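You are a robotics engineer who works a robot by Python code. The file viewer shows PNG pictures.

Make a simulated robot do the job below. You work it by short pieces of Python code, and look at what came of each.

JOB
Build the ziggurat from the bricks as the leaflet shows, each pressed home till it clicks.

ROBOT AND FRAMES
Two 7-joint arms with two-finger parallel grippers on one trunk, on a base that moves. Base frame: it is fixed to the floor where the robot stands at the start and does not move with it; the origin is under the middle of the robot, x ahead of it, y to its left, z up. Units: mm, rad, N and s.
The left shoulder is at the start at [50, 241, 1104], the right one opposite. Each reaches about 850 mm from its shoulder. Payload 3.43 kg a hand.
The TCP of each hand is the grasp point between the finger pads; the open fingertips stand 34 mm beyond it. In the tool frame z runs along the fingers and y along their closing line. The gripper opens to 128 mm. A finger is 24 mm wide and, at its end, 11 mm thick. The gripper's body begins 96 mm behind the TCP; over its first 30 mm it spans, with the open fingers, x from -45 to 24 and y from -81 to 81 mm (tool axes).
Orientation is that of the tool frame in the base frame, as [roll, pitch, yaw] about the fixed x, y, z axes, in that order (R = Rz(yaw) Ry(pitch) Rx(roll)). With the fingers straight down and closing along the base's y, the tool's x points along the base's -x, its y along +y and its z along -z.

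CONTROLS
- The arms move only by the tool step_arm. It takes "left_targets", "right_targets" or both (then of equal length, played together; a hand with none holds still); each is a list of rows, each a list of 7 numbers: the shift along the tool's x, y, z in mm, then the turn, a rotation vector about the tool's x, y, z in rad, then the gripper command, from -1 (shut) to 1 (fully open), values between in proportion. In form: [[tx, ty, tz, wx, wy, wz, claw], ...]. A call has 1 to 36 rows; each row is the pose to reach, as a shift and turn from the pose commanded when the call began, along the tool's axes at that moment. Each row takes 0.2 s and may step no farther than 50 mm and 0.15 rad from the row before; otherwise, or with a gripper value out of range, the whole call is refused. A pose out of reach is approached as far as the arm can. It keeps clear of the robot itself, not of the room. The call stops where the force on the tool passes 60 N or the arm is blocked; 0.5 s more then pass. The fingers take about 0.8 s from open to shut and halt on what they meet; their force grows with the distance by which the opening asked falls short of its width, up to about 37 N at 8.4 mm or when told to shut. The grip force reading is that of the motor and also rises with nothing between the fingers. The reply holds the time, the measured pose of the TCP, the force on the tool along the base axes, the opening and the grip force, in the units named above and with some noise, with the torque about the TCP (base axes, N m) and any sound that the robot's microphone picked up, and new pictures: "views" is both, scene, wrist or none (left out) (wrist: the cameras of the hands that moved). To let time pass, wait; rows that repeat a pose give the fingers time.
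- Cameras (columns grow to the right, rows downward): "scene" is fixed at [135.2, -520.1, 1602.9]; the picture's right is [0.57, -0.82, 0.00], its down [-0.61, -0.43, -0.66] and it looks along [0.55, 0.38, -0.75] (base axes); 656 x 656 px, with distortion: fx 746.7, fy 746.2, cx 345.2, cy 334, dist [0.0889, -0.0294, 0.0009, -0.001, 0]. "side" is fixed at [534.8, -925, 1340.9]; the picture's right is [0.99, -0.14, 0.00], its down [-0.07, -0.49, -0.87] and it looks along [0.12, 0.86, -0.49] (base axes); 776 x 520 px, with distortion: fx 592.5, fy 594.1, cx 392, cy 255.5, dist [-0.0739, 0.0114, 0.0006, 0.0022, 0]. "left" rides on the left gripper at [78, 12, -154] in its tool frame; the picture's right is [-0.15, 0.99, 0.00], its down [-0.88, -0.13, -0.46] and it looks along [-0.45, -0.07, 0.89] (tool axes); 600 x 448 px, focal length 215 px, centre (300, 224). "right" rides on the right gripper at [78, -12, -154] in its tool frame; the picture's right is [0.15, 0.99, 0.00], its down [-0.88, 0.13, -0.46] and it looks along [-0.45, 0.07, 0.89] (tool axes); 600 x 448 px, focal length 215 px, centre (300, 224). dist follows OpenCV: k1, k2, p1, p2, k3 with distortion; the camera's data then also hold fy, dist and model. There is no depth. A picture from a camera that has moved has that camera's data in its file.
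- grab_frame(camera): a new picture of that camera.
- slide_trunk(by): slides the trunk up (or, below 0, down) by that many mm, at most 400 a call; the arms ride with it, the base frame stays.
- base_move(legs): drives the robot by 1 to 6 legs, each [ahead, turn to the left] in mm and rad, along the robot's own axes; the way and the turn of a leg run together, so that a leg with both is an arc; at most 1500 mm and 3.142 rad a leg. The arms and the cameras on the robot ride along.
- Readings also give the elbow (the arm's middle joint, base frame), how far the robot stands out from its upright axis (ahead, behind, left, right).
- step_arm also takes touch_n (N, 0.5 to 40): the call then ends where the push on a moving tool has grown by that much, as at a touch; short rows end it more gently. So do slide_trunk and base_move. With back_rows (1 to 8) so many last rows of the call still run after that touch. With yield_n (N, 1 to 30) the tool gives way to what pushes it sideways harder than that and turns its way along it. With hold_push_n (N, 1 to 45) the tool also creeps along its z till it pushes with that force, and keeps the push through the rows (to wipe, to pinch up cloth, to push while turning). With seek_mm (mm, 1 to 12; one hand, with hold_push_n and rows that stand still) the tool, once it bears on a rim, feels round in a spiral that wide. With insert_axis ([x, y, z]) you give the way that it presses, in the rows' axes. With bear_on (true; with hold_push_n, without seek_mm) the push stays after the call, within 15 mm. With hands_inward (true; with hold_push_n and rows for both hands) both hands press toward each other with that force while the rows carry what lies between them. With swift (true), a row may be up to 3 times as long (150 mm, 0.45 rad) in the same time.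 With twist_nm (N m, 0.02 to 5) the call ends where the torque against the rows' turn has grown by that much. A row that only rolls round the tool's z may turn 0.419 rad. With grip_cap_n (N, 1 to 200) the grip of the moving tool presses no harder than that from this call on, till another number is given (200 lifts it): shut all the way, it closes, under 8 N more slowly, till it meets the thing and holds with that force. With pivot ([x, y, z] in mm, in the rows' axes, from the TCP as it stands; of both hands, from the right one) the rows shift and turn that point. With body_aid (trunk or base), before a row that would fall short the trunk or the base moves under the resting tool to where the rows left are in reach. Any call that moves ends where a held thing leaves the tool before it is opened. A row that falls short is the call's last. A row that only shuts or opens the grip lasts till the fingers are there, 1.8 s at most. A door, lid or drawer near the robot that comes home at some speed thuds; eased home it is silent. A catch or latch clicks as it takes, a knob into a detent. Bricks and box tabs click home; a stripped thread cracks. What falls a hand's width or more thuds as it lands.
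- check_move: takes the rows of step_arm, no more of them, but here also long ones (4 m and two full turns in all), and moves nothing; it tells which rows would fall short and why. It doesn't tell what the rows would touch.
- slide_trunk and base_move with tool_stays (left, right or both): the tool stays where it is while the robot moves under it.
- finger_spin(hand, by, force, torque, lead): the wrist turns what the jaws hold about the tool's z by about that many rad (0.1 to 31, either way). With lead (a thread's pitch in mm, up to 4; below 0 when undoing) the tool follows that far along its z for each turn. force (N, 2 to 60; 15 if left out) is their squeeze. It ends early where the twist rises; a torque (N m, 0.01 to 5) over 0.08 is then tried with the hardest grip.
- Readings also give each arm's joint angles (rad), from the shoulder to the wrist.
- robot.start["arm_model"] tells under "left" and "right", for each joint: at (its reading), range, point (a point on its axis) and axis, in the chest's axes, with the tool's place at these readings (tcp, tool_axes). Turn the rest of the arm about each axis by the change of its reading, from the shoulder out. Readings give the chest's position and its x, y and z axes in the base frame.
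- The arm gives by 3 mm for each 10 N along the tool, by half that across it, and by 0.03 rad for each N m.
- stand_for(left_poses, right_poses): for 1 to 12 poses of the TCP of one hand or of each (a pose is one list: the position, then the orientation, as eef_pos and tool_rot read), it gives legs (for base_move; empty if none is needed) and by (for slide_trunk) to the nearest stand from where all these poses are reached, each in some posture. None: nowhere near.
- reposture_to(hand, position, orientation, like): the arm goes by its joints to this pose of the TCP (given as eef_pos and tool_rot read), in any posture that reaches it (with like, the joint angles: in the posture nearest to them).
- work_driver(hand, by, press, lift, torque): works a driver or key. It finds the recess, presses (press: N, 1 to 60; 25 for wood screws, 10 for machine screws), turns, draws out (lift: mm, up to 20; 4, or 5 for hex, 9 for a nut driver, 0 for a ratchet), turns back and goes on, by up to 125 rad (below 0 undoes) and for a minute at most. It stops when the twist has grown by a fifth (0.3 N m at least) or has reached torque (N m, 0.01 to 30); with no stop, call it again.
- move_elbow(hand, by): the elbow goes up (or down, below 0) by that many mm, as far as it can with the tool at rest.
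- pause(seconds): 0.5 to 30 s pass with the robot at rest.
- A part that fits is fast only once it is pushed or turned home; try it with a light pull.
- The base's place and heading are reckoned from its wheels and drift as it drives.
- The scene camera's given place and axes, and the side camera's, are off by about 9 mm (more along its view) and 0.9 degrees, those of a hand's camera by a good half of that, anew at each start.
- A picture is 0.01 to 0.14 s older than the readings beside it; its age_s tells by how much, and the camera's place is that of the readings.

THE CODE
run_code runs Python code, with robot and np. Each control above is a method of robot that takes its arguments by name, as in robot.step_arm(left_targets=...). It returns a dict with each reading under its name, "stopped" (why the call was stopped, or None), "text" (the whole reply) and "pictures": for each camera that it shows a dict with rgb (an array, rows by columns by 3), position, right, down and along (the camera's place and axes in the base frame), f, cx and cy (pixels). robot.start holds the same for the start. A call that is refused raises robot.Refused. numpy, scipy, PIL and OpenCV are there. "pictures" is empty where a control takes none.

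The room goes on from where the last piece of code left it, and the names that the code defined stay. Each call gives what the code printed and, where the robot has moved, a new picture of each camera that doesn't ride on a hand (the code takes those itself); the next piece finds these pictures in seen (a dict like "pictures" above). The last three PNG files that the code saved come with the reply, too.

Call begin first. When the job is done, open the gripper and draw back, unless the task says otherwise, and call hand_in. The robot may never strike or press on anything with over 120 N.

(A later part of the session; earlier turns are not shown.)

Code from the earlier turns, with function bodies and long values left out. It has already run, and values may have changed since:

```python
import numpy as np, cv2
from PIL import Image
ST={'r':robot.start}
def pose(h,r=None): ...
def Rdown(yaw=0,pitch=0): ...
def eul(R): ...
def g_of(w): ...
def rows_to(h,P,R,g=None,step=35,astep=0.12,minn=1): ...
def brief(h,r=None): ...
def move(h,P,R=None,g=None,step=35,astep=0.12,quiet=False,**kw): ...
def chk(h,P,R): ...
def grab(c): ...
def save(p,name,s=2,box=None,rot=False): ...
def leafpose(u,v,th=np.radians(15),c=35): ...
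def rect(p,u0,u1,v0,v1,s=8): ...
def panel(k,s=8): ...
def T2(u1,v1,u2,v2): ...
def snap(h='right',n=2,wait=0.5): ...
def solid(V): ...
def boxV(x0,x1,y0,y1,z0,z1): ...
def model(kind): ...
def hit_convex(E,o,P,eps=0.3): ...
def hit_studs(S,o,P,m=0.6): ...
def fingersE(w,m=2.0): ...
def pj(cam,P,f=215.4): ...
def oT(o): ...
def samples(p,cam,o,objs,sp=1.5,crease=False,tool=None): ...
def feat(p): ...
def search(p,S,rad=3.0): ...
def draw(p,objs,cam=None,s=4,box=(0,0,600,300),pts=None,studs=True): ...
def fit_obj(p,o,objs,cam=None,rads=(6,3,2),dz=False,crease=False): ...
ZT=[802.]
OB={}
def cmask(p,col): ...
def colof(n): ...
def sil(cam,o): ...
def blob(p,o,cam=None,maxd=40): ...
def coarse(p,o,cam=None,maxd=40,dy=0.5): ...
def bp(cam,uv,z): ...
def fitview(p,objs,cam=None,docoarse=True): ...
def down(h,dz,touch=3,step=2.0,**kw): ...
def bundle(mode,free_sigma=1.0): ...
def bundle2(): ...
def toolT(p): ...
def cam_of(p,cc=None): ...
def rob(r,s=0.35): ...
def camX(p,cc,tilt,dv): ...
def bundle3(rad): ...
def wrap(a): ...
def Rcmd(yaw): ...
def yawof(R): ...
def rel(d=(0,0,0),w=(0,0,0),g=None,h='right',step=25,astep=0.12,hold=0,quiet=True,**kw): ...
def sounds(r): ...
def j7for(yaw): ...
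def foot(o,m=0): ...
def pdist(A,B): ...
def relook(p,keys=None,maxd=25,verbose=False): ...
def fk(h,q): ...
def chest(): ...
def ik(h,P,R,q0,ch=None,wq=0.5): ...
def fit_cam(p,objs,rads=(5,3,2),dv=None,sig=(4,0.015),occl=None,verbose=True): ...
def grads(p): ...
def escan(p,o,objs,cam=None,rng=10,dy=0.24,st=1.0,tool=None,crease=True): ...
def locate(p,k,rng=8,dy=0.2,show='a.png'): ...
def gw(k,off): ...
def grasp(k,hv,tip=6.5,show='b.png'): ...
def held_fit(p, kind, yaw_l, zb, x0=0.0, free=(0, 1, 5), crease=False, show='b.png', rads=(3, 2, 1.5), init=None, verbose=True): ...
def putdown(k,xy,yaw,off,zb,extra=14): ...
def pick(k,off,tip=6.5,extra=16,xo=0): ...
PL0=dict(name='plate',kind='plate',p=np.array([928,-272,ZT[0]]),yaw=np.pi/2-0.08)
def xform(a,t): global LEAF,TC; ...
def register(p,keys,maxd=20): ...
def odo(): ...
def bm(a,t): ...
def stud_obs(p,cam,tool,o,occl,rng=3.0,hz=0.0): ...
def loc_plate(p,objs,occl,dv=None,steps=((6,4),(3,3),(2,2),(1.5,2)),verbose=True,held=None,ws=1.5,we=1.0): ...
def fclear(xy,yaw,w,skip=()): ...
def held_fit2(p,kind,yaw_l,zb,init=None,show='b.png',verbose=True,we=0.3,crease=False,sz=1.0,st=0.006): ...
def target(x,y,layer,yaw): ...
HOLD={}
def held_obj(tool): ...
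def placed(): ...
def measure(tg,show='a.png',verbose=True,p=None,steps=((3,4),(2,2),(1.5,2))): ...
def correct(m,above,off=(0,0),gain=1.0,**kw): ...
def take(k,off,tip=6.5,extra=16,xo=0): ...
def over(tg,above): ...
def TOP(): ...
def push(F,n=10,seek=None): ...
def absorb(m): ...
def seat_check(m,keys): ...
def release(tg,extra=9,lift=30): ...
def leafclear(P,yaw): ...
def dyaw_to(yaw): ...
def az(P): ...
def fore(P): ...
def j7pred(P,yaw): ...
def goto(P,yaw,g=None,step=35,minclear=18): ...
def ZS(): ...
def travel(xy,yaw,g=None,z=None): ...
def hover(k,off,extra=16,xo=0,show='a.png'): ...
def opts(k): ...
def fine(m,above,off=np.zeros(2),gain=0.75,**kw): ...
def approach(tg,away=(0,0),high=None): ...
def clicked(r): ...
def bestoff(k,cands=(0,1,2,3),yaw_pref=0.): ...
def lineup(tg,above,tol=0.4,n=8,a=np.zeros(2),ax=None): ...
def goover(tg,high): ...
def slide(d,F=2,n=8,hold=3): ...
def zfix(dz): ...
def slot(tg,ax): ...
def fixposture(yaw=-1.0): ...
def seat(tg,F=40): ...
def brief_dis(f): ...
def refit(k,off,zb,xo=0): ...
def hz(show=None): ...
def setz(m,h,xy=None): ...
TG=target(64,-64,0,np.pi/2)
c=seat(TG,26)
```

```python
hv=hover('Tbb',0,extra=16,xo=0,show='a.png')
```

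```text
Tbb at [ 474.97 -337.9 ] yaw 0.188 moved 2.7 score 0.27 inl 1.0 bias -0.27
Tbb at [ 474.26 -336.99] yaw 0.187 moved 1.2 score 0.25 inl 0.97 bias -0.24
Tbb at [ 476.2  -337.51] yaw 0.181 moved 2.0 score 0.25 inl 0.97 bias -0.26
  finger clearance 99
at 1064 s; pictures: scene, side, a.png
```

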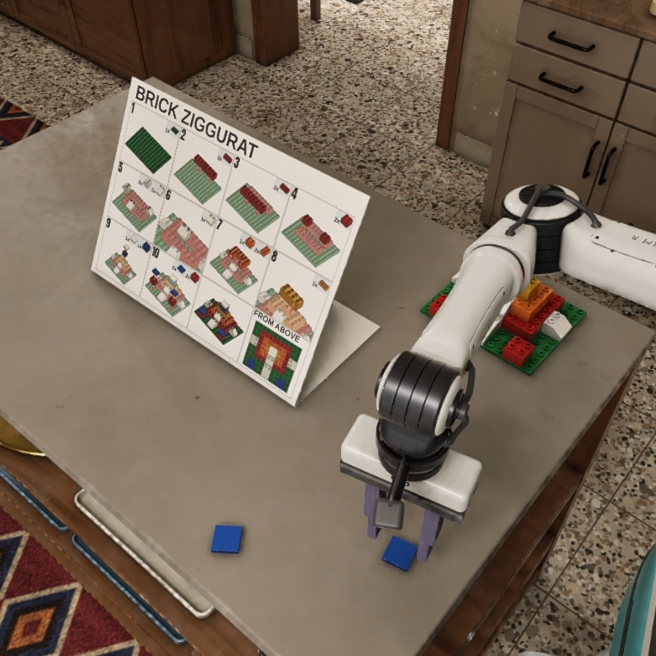

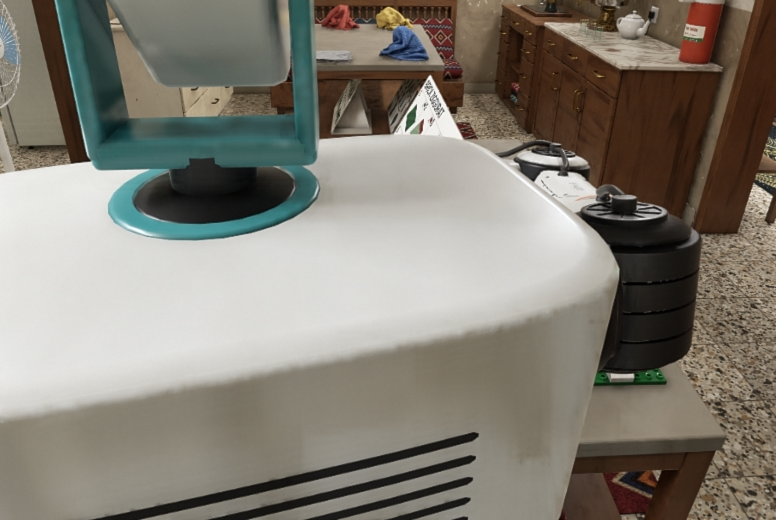

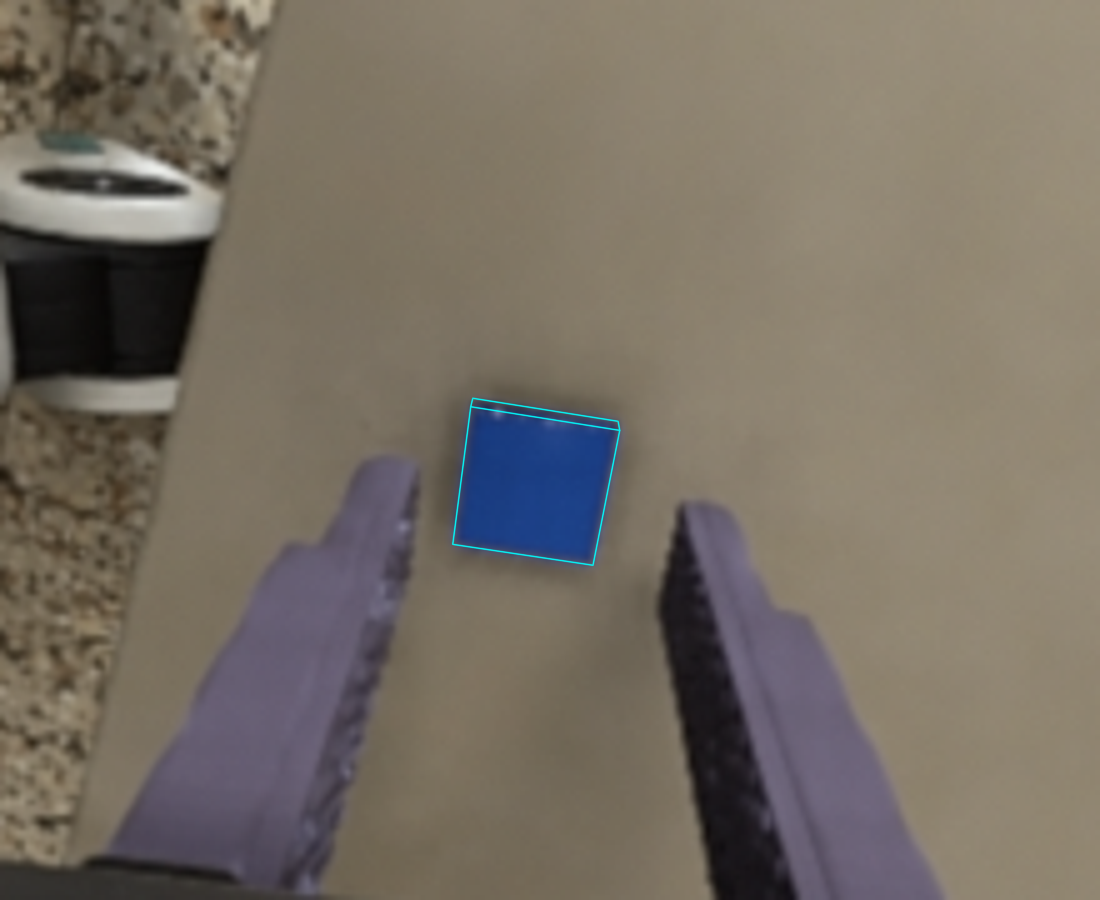

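```python
def tile_pick(k,hv,lift=1.3):
    p,d,dyaw=hv
    rel(d+np.array([0,0,ZT[0]+34+14-p['P'][2]]),[0,0,dyaw])
    r=rel([0,0,-9],step=3,touch_n=5)
    if r['stopped']: raise RuntimeError('touched early')
    r=down('right',9,2.5,0.7)
    if not r['stopped']: raise RuntimeError('no table')
    z0=pose('right')[0][2]
    if z0>ZT[0]+34+3: raise RuntimeError('high touch')
    rel([0,0,lift],hold=1)
    rel(g=-1,hold=3);brief('right')
    z1=pose('right')[0][2];print('  z touch',z0,'z grip',z1)
    w=snap()['w']
    if abs(w-30.8)>1.3: raise RuntimeError('width')
    OB[k]['held']=True
    rel([0,0,12],step=6);rel([0,0,40]);brief('right')
    return -(34+z1-z0)
def tile_fit(k,off,zb,x0=0):
    p=snap(n=3)
    HOLD.clear();HOLD.update(k=k,kind='t',yl=-off,off=off,zb=zb,w=32)
    HOLD['x']=held_fit2(p,'t',-off,zb,init=np.array([x0,0.6,zb,0,0,0.01]),sz=0.2,st=0.004);print('  w',p['w'])
    return p
zb=tile_pick('Tbb',hv);print(zb)
p=tile_fit('Tbb',0,zb)
```

```text
right t 1067.6 pos [475.8, -338.7, 833.9] rot [-3.138, 0.011, -2.972] F [0.2, -0.5, 0.0] w 48.4 gf 0.1 stop stopped in row 10 (right hand): the force on the tool changed by as much as was asked; the commanded pose now lies on the row's line, as far along as the tool got
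right t 1069.6 pos [475.9, -337.0, 835.1] rot [-3.138, 0.011, -2.972] F [0.3, 0.2, 0.7] w 30.6 gf 36.8 stop None
  z touch 833.9 z grip 835.1
right t 1071.8 pos [475.9, -338.5, 888.6] rot [-3.138, 0.011, -2.972] F [0.5, 0.5, 0.4] w 30.6 gf 37.0 stop None
-35.200000000000045
  held xyz [ -1.71   0.61 -35.2 ] rot [-0.04  0.05 10.2 ] bias -0.37 edges 67 0.18 studs 0 
  w 30.6
at 1072 s; pictures: scene, side, b.png
```

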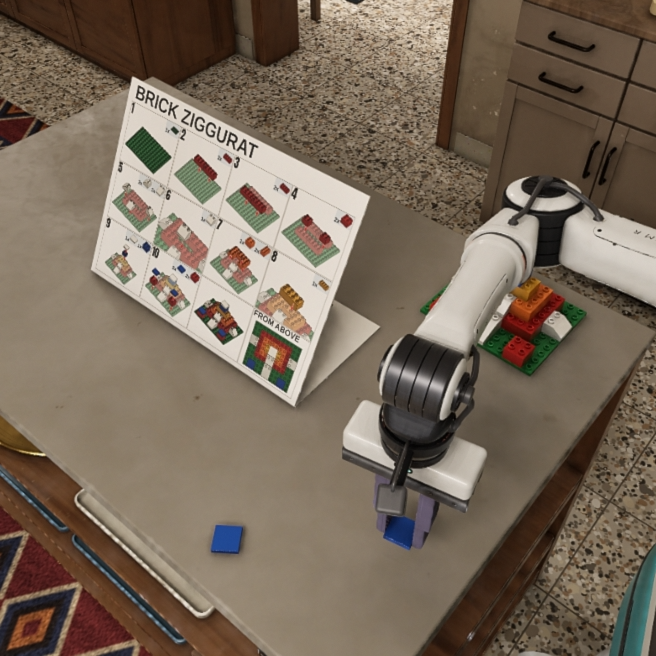

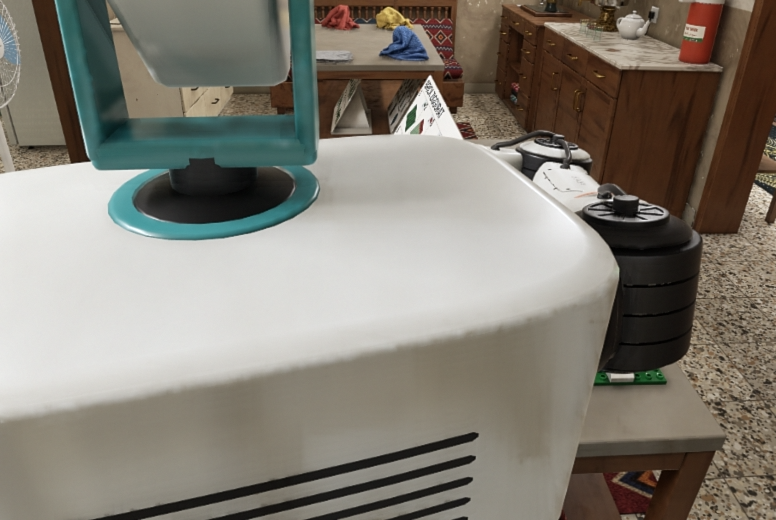

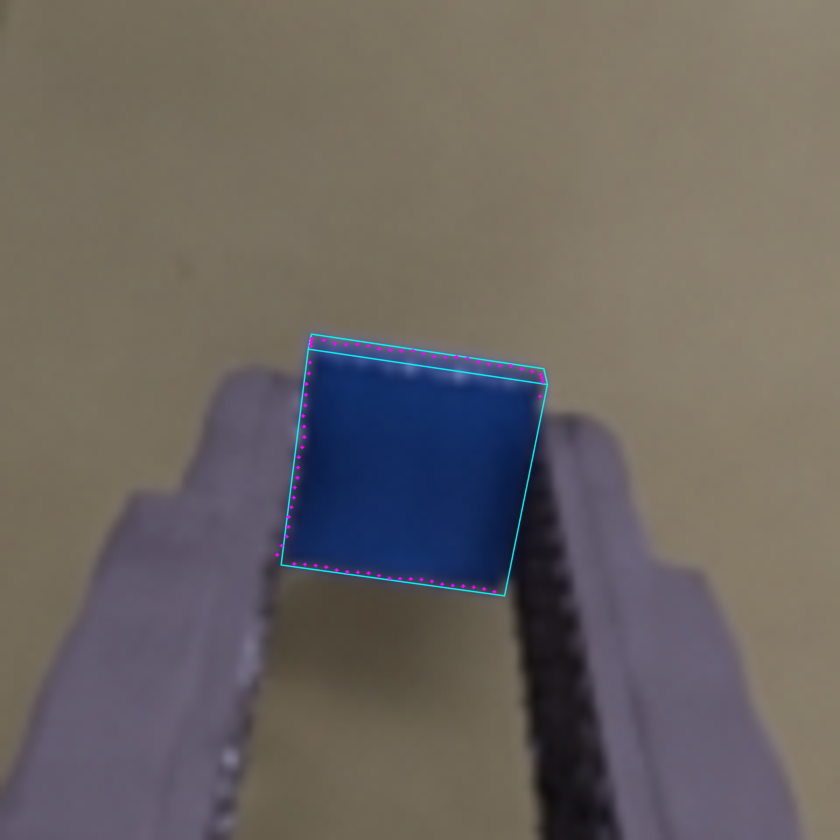

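```python
def tile_cal(k,off):
    travel((930,-85),0.1)
    goto([930,-85,ZT[0]+36+30],0.1)
    m=measure(None if not HOLD else target(0,0,0,0),steps=((6,6),(3,3),(1.5,2)),show=None,verbose=False)
    h=m['tool'][0][2]-PL0['p'][2];print('  h',h)
    r=rel([0,0,41-h],step=6,touch_n=5)
    r=down('right',10,2.5,0.7)
    m=measure(target(0,0,0,0),show=None,verbose=False)
    h=m['tool'][0][2]-PL0['p'][2];print('  touch h',h,'studs',m['q']['ns'],m['q']['ms'],'stopped',bool(r['stopped']))
    r=push(2,5)
    m=measure(target(0,0,0,0),show=None,verbose=False)
    h=m['tool'][0][2]-PL0['p'][2];print('  pushed h',h,'studs',m['q']['ns'],m['q']['ms'])
    return m,h
m,h=tile_cal('Tbb',0)
```

```text
h 63.50795541252626
right t 1083.3 pos [931.9, -82.4, 835.1] rot [3.141, 0.001, -3.041] F [-0.3, -0.5, 0.1] w 30.6 gf 37.5 stop stopped in row 12 (right hand): the force on the tool changed by as much as was asked; the commanded pose now lies on the row's line, as far along as the tool got
  touch h 35.48148786382228 studs 42 0.10657919919866288 stopped True
right t 1085.0 pos [932.1, -82.4, 835.1] rot [3.141, 0.002, -3.041] F [0.5, -0.6, 1.6] w 30.6 gf 36.9 stop None
  pushed h 35.46120955434242 studs 42 0.11038004611106089
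at 1086 s; pictures: scene, side
```

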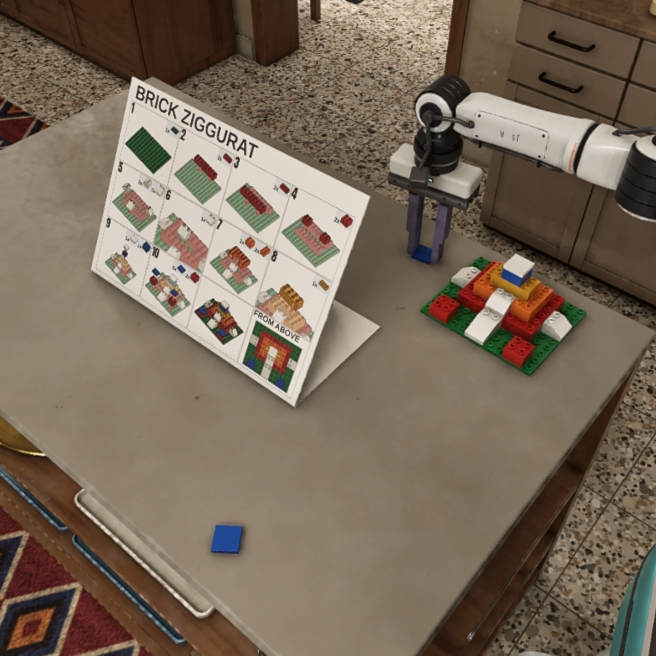

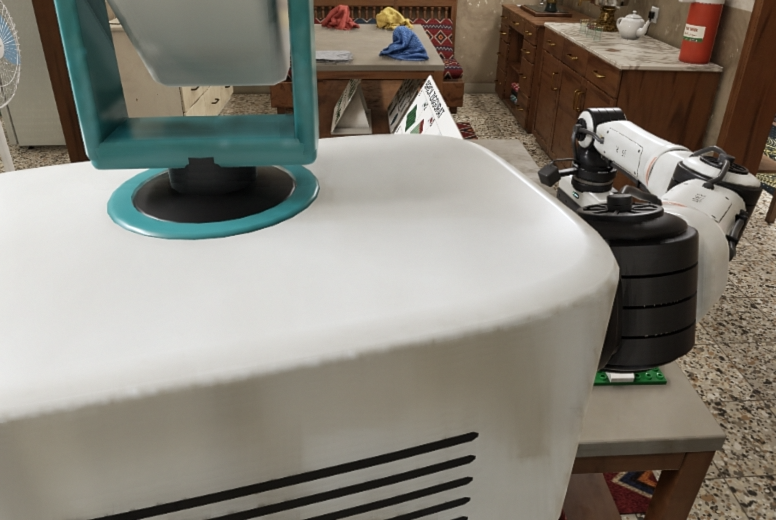

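```python
def tile_regrip(k,off,hwant=35.8):
    x0=HOLD['x'][0];HOLD.clear()
    rel(g=g_of(41),hold=3);m=hz()
    m=setz(m,hwant)
    rel(g=-1,hold=3);brief('right');m=hz();zb=-(m['tool'][0][2]-PL0['p'][2])
    rel([0,0,12],step=6);rel([0,0,50])
    return tile_fit(k,off,zb,x0)
p=tile_regrip('Tbb',0)
```

```text
vis z over table 34.39 reading 34.0 studs 42 0.09 xy [929.25 -81.5 ]
  vis z over table 35.52 reading 35.2 studs 42 0.11 xy [928.62 -80.65]
right t 1089.8 pos [930.9, -81.6, 835.6] rot [3.141, 0.002, -3.041] F [0.2, 0.2, -0.8] w 30.9 gf 36.4 stop None
  vis z over table 35.47 reading 35.2 studs 42 0.11 xy [928.67 -80.67]
  held xyz [ -1.06   0.4  -35.47] rot [0.03 0.09 9.7 ] bias -0.4 edges 67 0.22 studs 0 
  w 30.9
at 1093 s; pictures: scene, side, b.png
```

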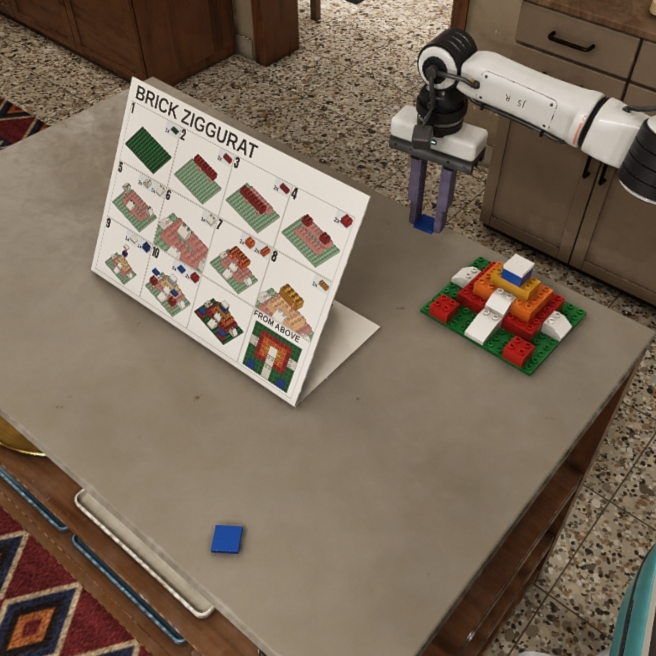

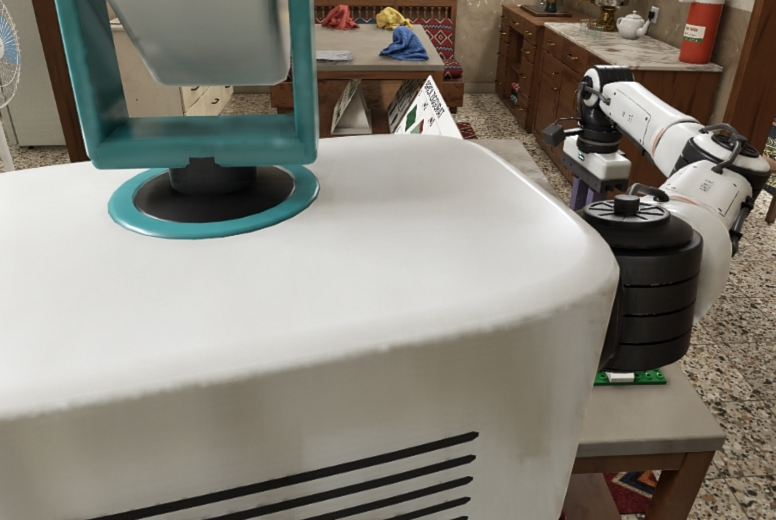

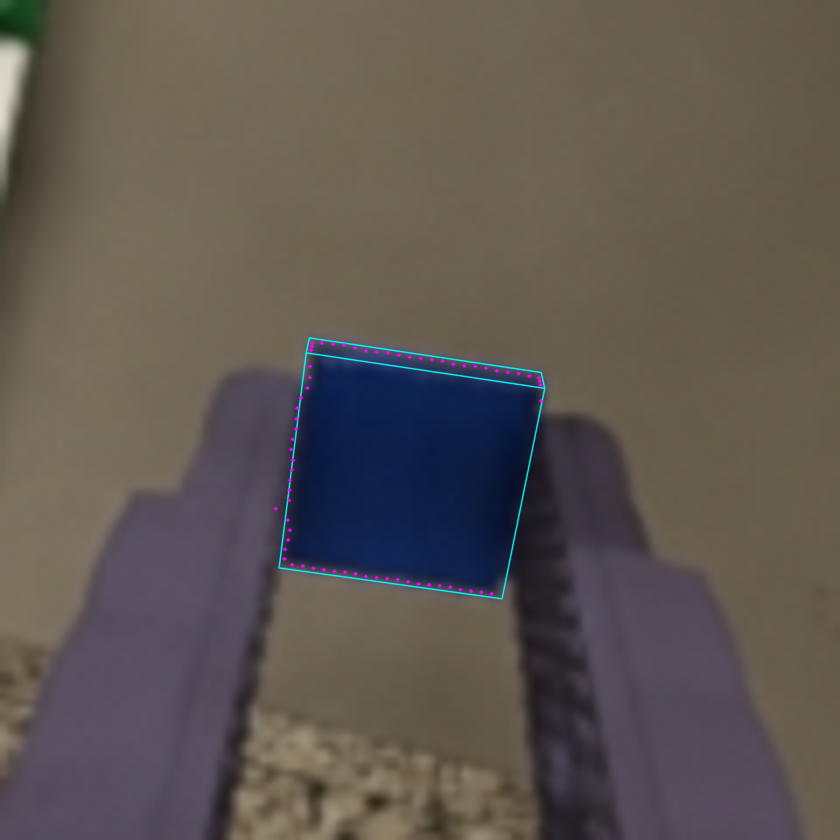

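```python
HOLD['x'][1]=0.55
TG=target(64,-64,1,np.pi/2);print(TG)
m=approach(TG,high=18);m=measure(TG)
```

```text
(array([ 822.67, -305.76,  826.5 ]), np.float64(-0.061752307370835924))
  err [ -1.4   -0.92 -95.41] rot [ 0.42 -0.86  0.77] | dv [-0.88 -1.95 -0.82] [ 1.86 -1.95 -3.63] studs 31 0.14 F [-0.03, 0.48, -0.1]
  err [ -2.5    1.16 -20.54] rot [ 1.24 -4.13 -1.24] | dv [1.23 1.   0.51] [ 1.04  1.33 -1.62] studs 25 0.08 F [-0.62, -0.05, -0.04]
  err [  0.5   -0.23 -18.12] rot [ 2.21 -0.01  0.36] | dv [-0.11 -0.28 -0.01] [ 0.08 -2.8  -3.22] studs 23 0.1 F [0.3, 0.19, -0.08]
  err [ 0.86  0.55 -6.5 ] rot [ 0.05  0.62 -2.02] | dv [ 1.4  -0.33  1.08] [ 2.23 -3.42 -0.83] studs 22 0.08 F [-0.31, 0.12, 0.08]
  err [ 0.82  0.52 -6.77] rot [ 0.38 -1.28 -1.8 ] | dv [ 1.51 -0.29  1.24] [ 1.9  -1.53 -1.06] studs 22 0.08 F [-0.18, 0.22, -0.11]
  err [ 1.   -0.86 -5.87] rot [ 1.62 -0.2  -0.07] | dv [ 0.6   0.03 -0.56] [ 0.66 -2.61 -2.79] studs 21 0.06 F [0.14, 0.01, -0.03]
  err [-0.89  0.19 -6.04] rot [ 0.87 -5.03 -1.91] | dv [-0.04 -1.55  1.11] [ 1.41  2.23 -0.95] studs 22 0.07 F [-0.37, 0.09, -0.05]
  err [-0.2  -0.75 -5.82] rot [-0.65 -3.51 -2.08] | dv [ 1.91 -0.25  0.49] [ 2.93  0.71 -0.78] studs 21 0.09 F [-0.04, 0.11, 0.05]
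  err [ 0.54 -0.23 -6.  ] rot [ 0.26 -1.23 -0.31] | dv [ 1.58 -0.35  0.57] [ 0.02 -1.44 -2.54] studs 21 0.11 F [-0.09, -0.04, 0.38]
  err [ 0.22 -0.46 -5.81] rot [ 1.55 -1.04 -0.92] | dv [ 1.81 -0.07  0.49] [ 0.73 -1.77 -1.94] studs 21 0.12 F [-0.06, -0.21, -0.02]
at 1106 s; pictures: scene, side, a.png
```

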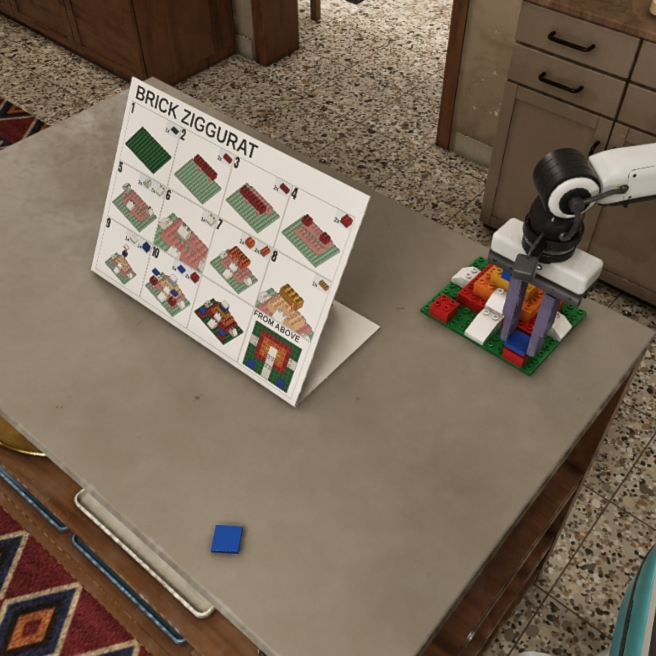

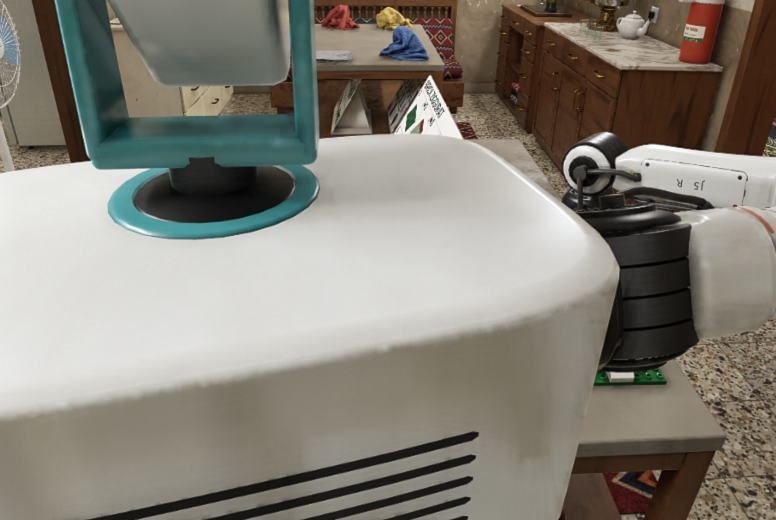

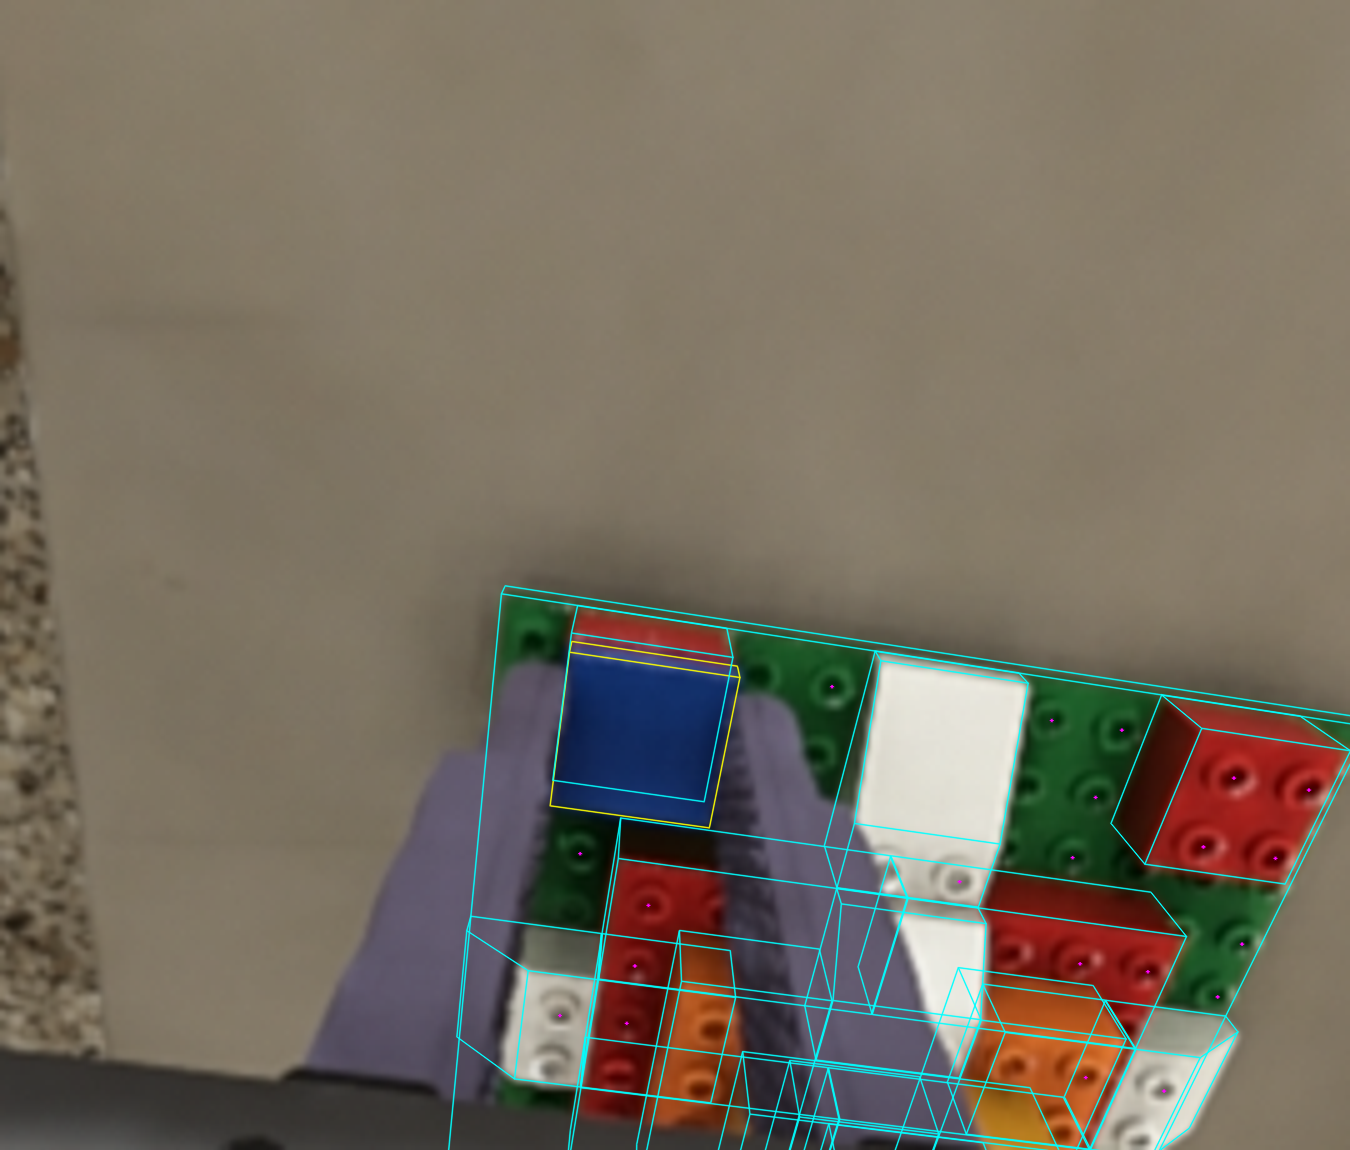

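```python
r=push(5,9);m=measure(TG);c=clicked(r)
if not c and m['d'][2]>-2.9:
    r=push(22,12);m=measure(TG);c=clicked(r)
print(c)
```

```text
right t 1108.0 pos [822.4, -305.9, 866.5] rot [-3.141, 0.006, 3.07] F [0.4, -0.8, 4.5] w 30.9 gf 36.9 stop None
  err [ 0.12 -0.64 -3.48] rot [-0.21  4.58  0.52] | dv [ 1.    0.04 -1.05] [ 2.   -0.33 -0.37] studs 22 0.07 F [0.3, -1.1, 5.03]
False
at 1109 s; pictures: scene, side, a.png
```

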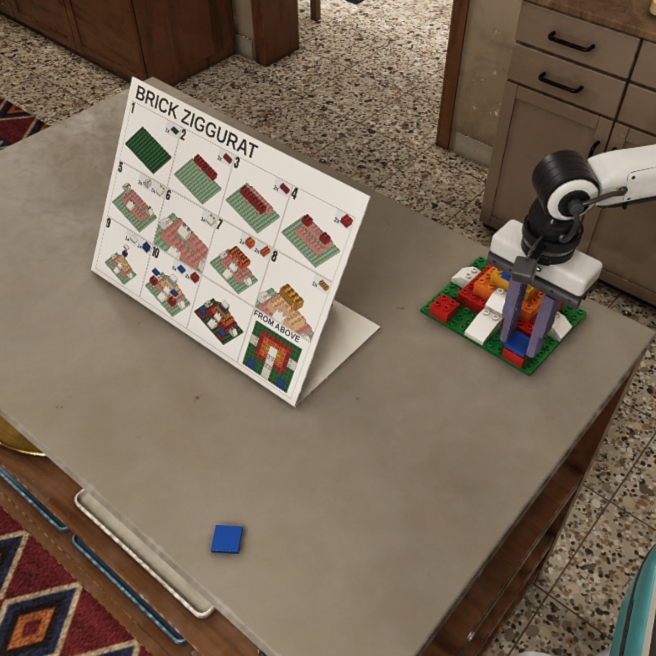

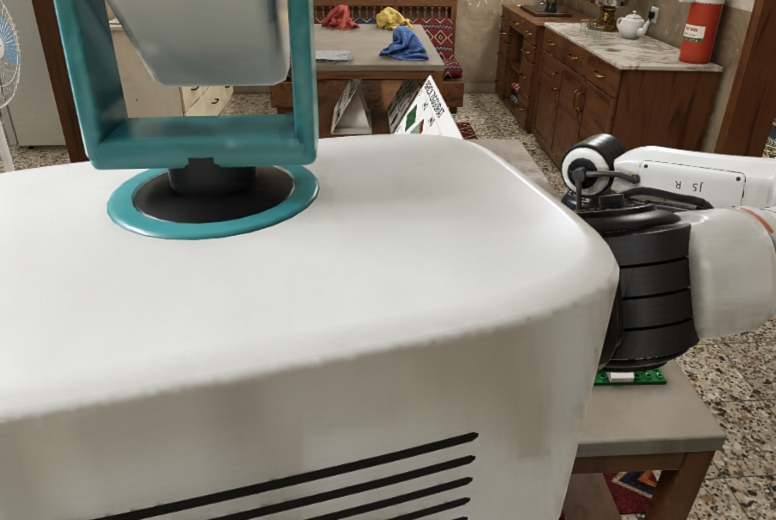

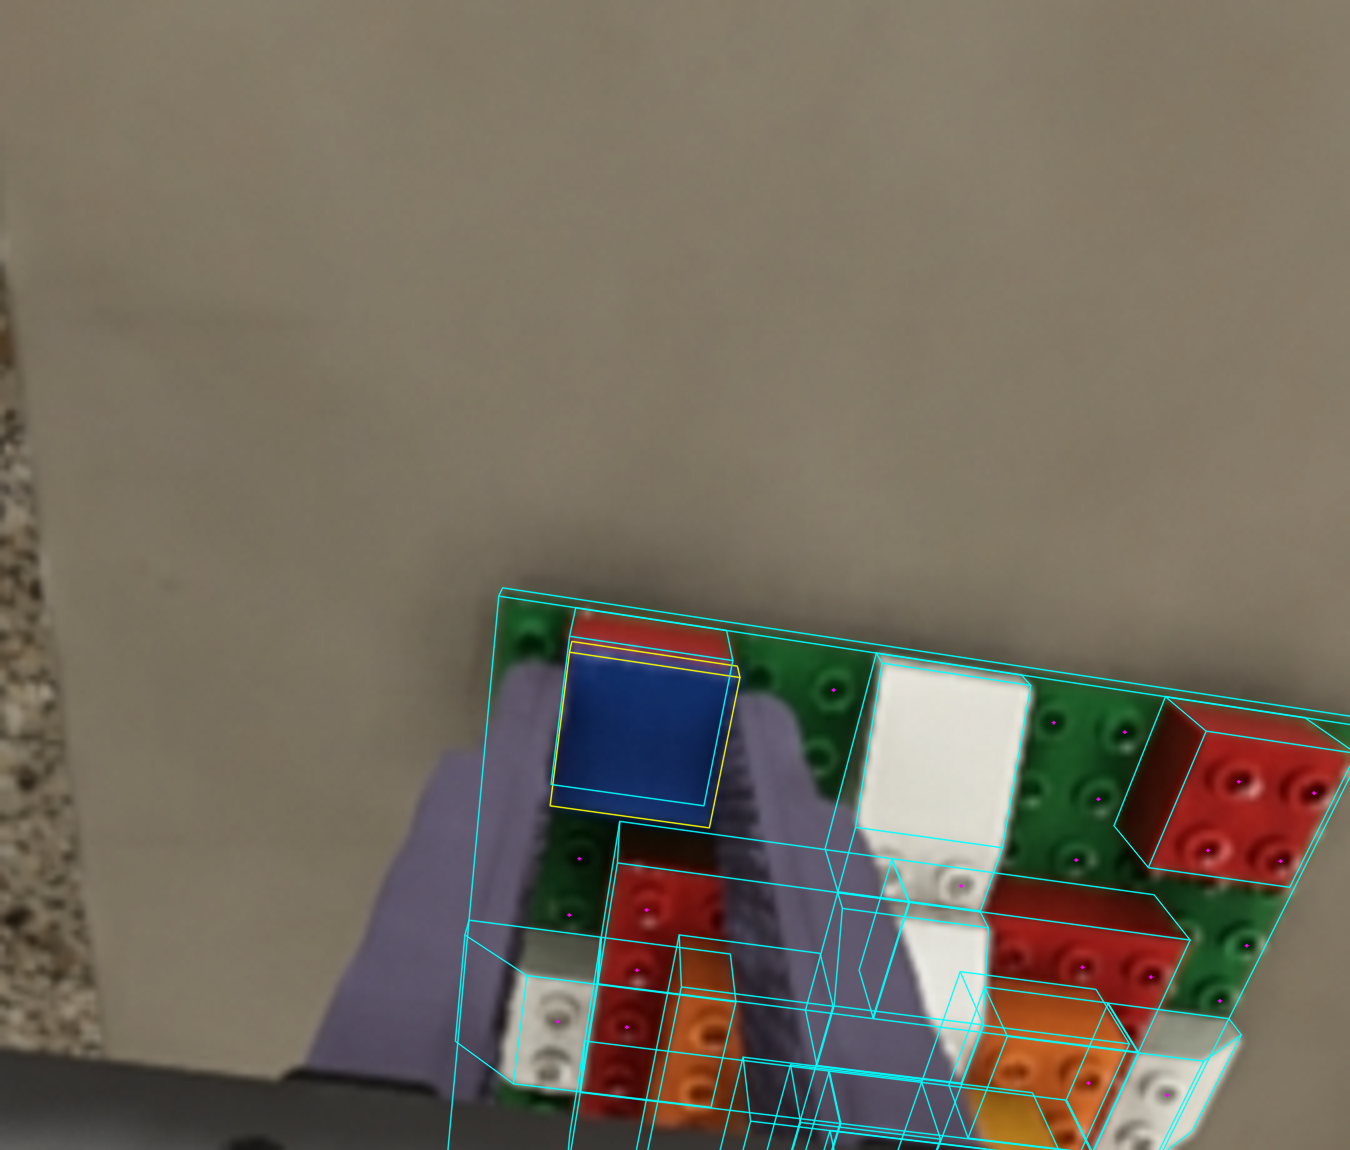

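```python
push(2,6);slide(np.array([0.65,-0.65]),F=2);r=push(5,6);m=measure(TG);c=clicked(r)
if not c and m['d'][2]>-2.9:
    r=push(22,12);m=measure(TG);c=clicked(r)
print(c)
```

```text
right t 1109.9 pos [822.4, -305.7, 866.5] rot [-3.141, 0.004, 3.071] F [-1.0, 0.7, 1.8] w 30.9 gf 36.9 stop None
right t 1112.3 pos [823.4, -305.7, 865.0] rot [-3.141, 0.004, 3.071] F [0.0, 0.2, 0.2] w 30.9 gf 37.0 stop None
right t 1113.7 pos [823.4, -305.8, 864.6] rot [-3.141, 0.004, 3.071] F [-0.2, -0.1, 5.3] w 30.9 gf 37.1 stop None
  err [-0.84 -0.08 -2.46] rot [-1.13  2.84 -3.17] | dv [ 1.03 -0.54 -0.17] [ 2.77 -0.58  2.32] studs 22 0.1 F [0.39, -0.43, 4.57]
right t 1117.0 pos [823.2, -306.0, 862.6] rot [3.141, 0.004, 3.071] F [2.4, -2.8, 20.7] w 30.9 gf 37.1 stop None
  >> heard: click
  err [-0.53  0.06  0.38] rot [-2.56  3.61 -1.69] | dv [ 0.89 -0.53 -1.01] [-1.04 -1.99 -1.17] studs 21 0.09 F [1.83, -2.29, 19.89]
True
at 1117 s; pictures: scene, side, a.png
```

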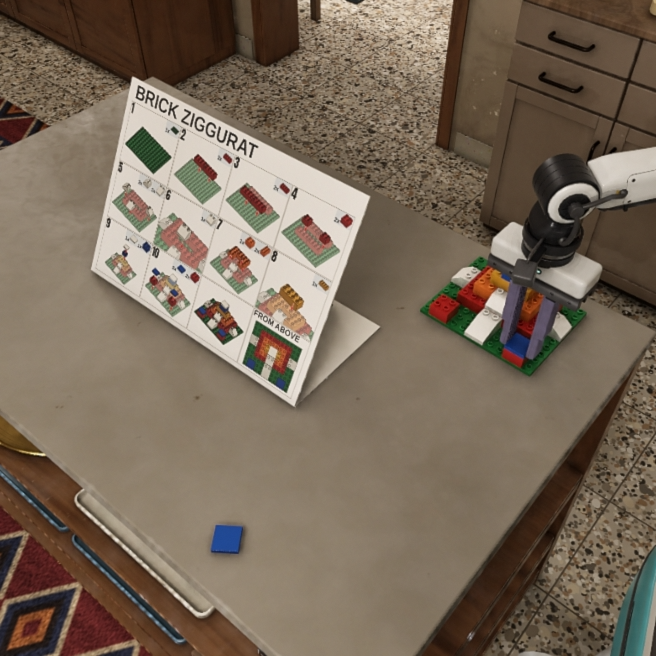

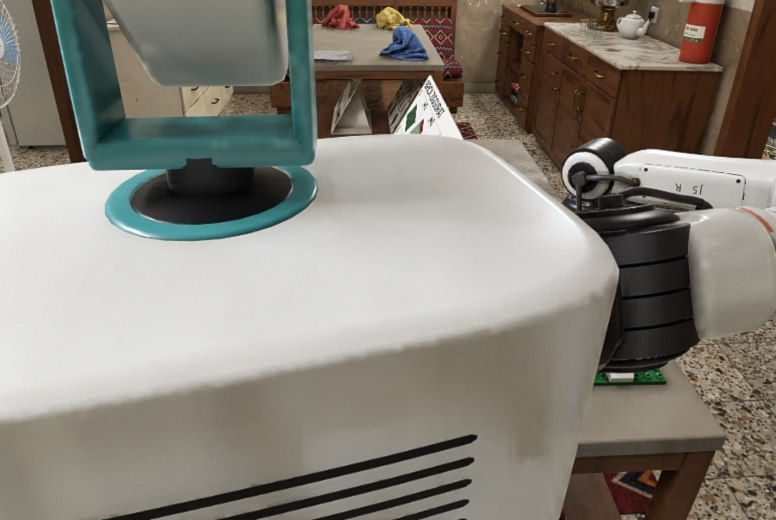

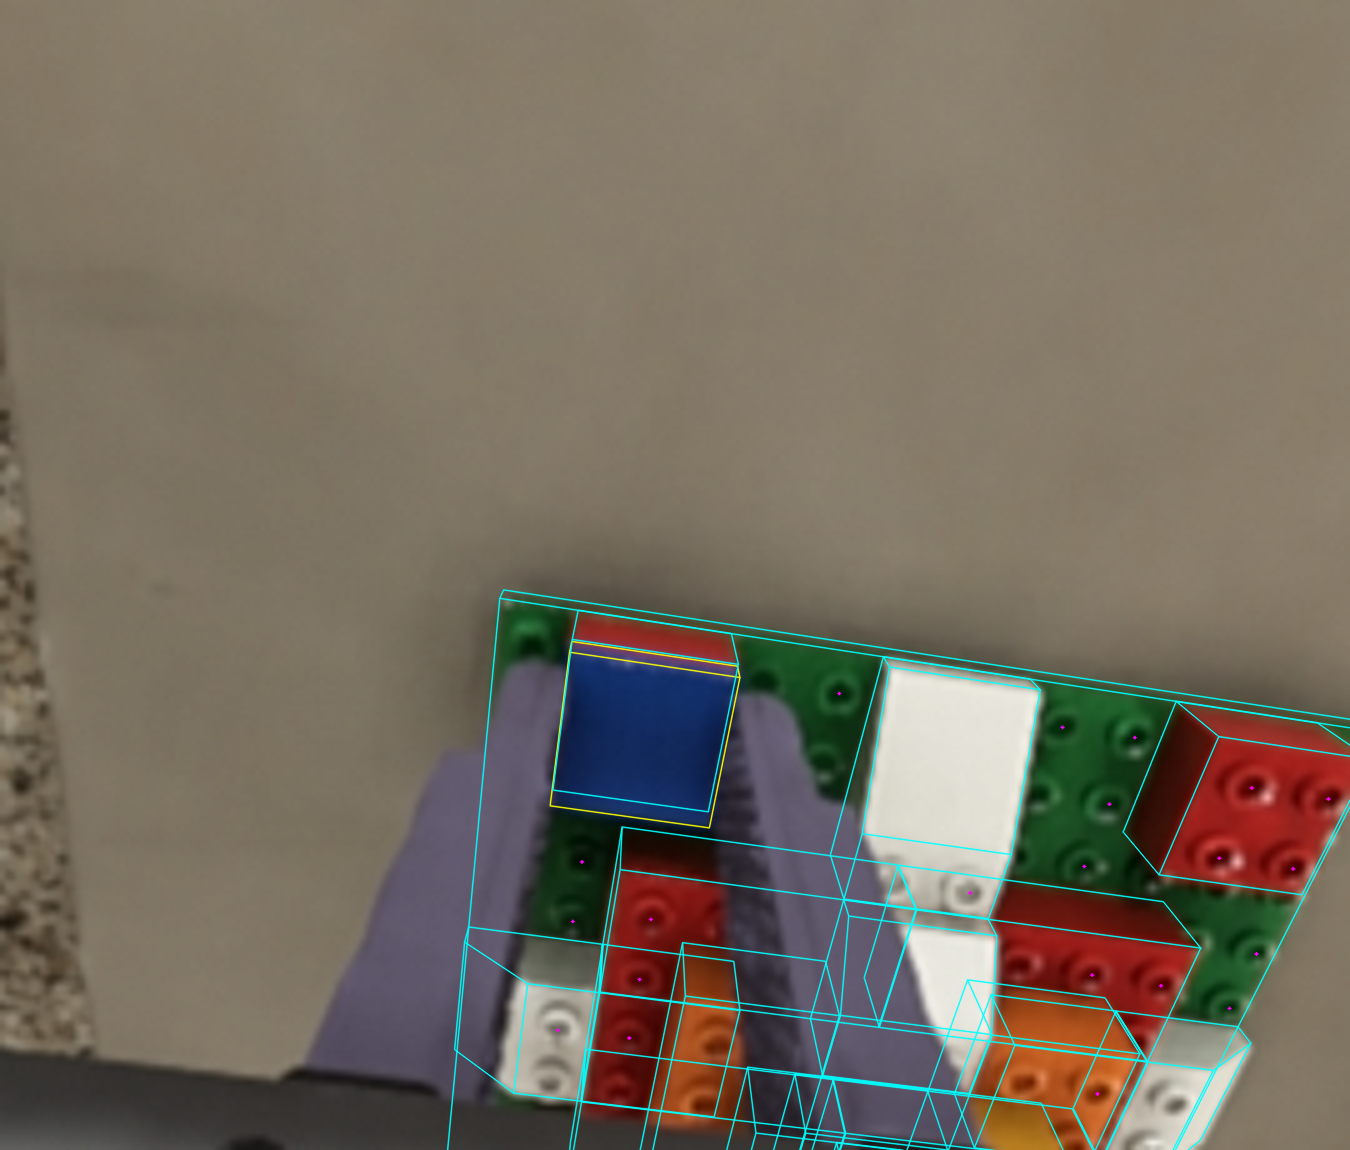

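```python
m=release(TG)
Image.open('a.png').save('c.png')
opts('Tba')
hv=hover('Tba',0,extra=16,xo=0,show='a.png')
```

```text
right t 1119.2 pos [823.2, -306.0, 862.7] rot [3.139, 0.003, 3.073] F [0.5, -0.4, 1.3] w 30.9 gf 37.4 stop None
  seat Tbb no studs seen
  plate dv [ 1.36 -0.67  0.43] [-0.16 -2.96 -1.56]
Tba off 0 yaw 0.59 fing 99 leaf 182.0 233.0 j7 -0.97 reach 554
Tba off 1 yaw 2.16 fing 99 leaf 154.0 210.0 j7 -2.54 reach 554
Tba off 2 yaw -2.55 fing 99 leaf 170.0 230.0 j7 2.18 reach 554
Tba off 3 yaw -0.98 fing 99 leaf 154.0 210.0 j7 0.6 reach 554
Tba at [ 367.09 -168.35] yaw 0.593 moved 1.5 score 0.29 inl 0.97 bias -0.26
Tba at [ 367.79 -167.23] yaw 0.589 moved 1.3 score 0.27 inl 0.97 bias -0.3
Tba at [ 368.23 -168.72] yaw 0.591 moved 1.6 score 0.26 inl 0.98 bias -0.28
  finger clearance 99
at 1130 s; pictures: scene, side, c.png, a.png
```

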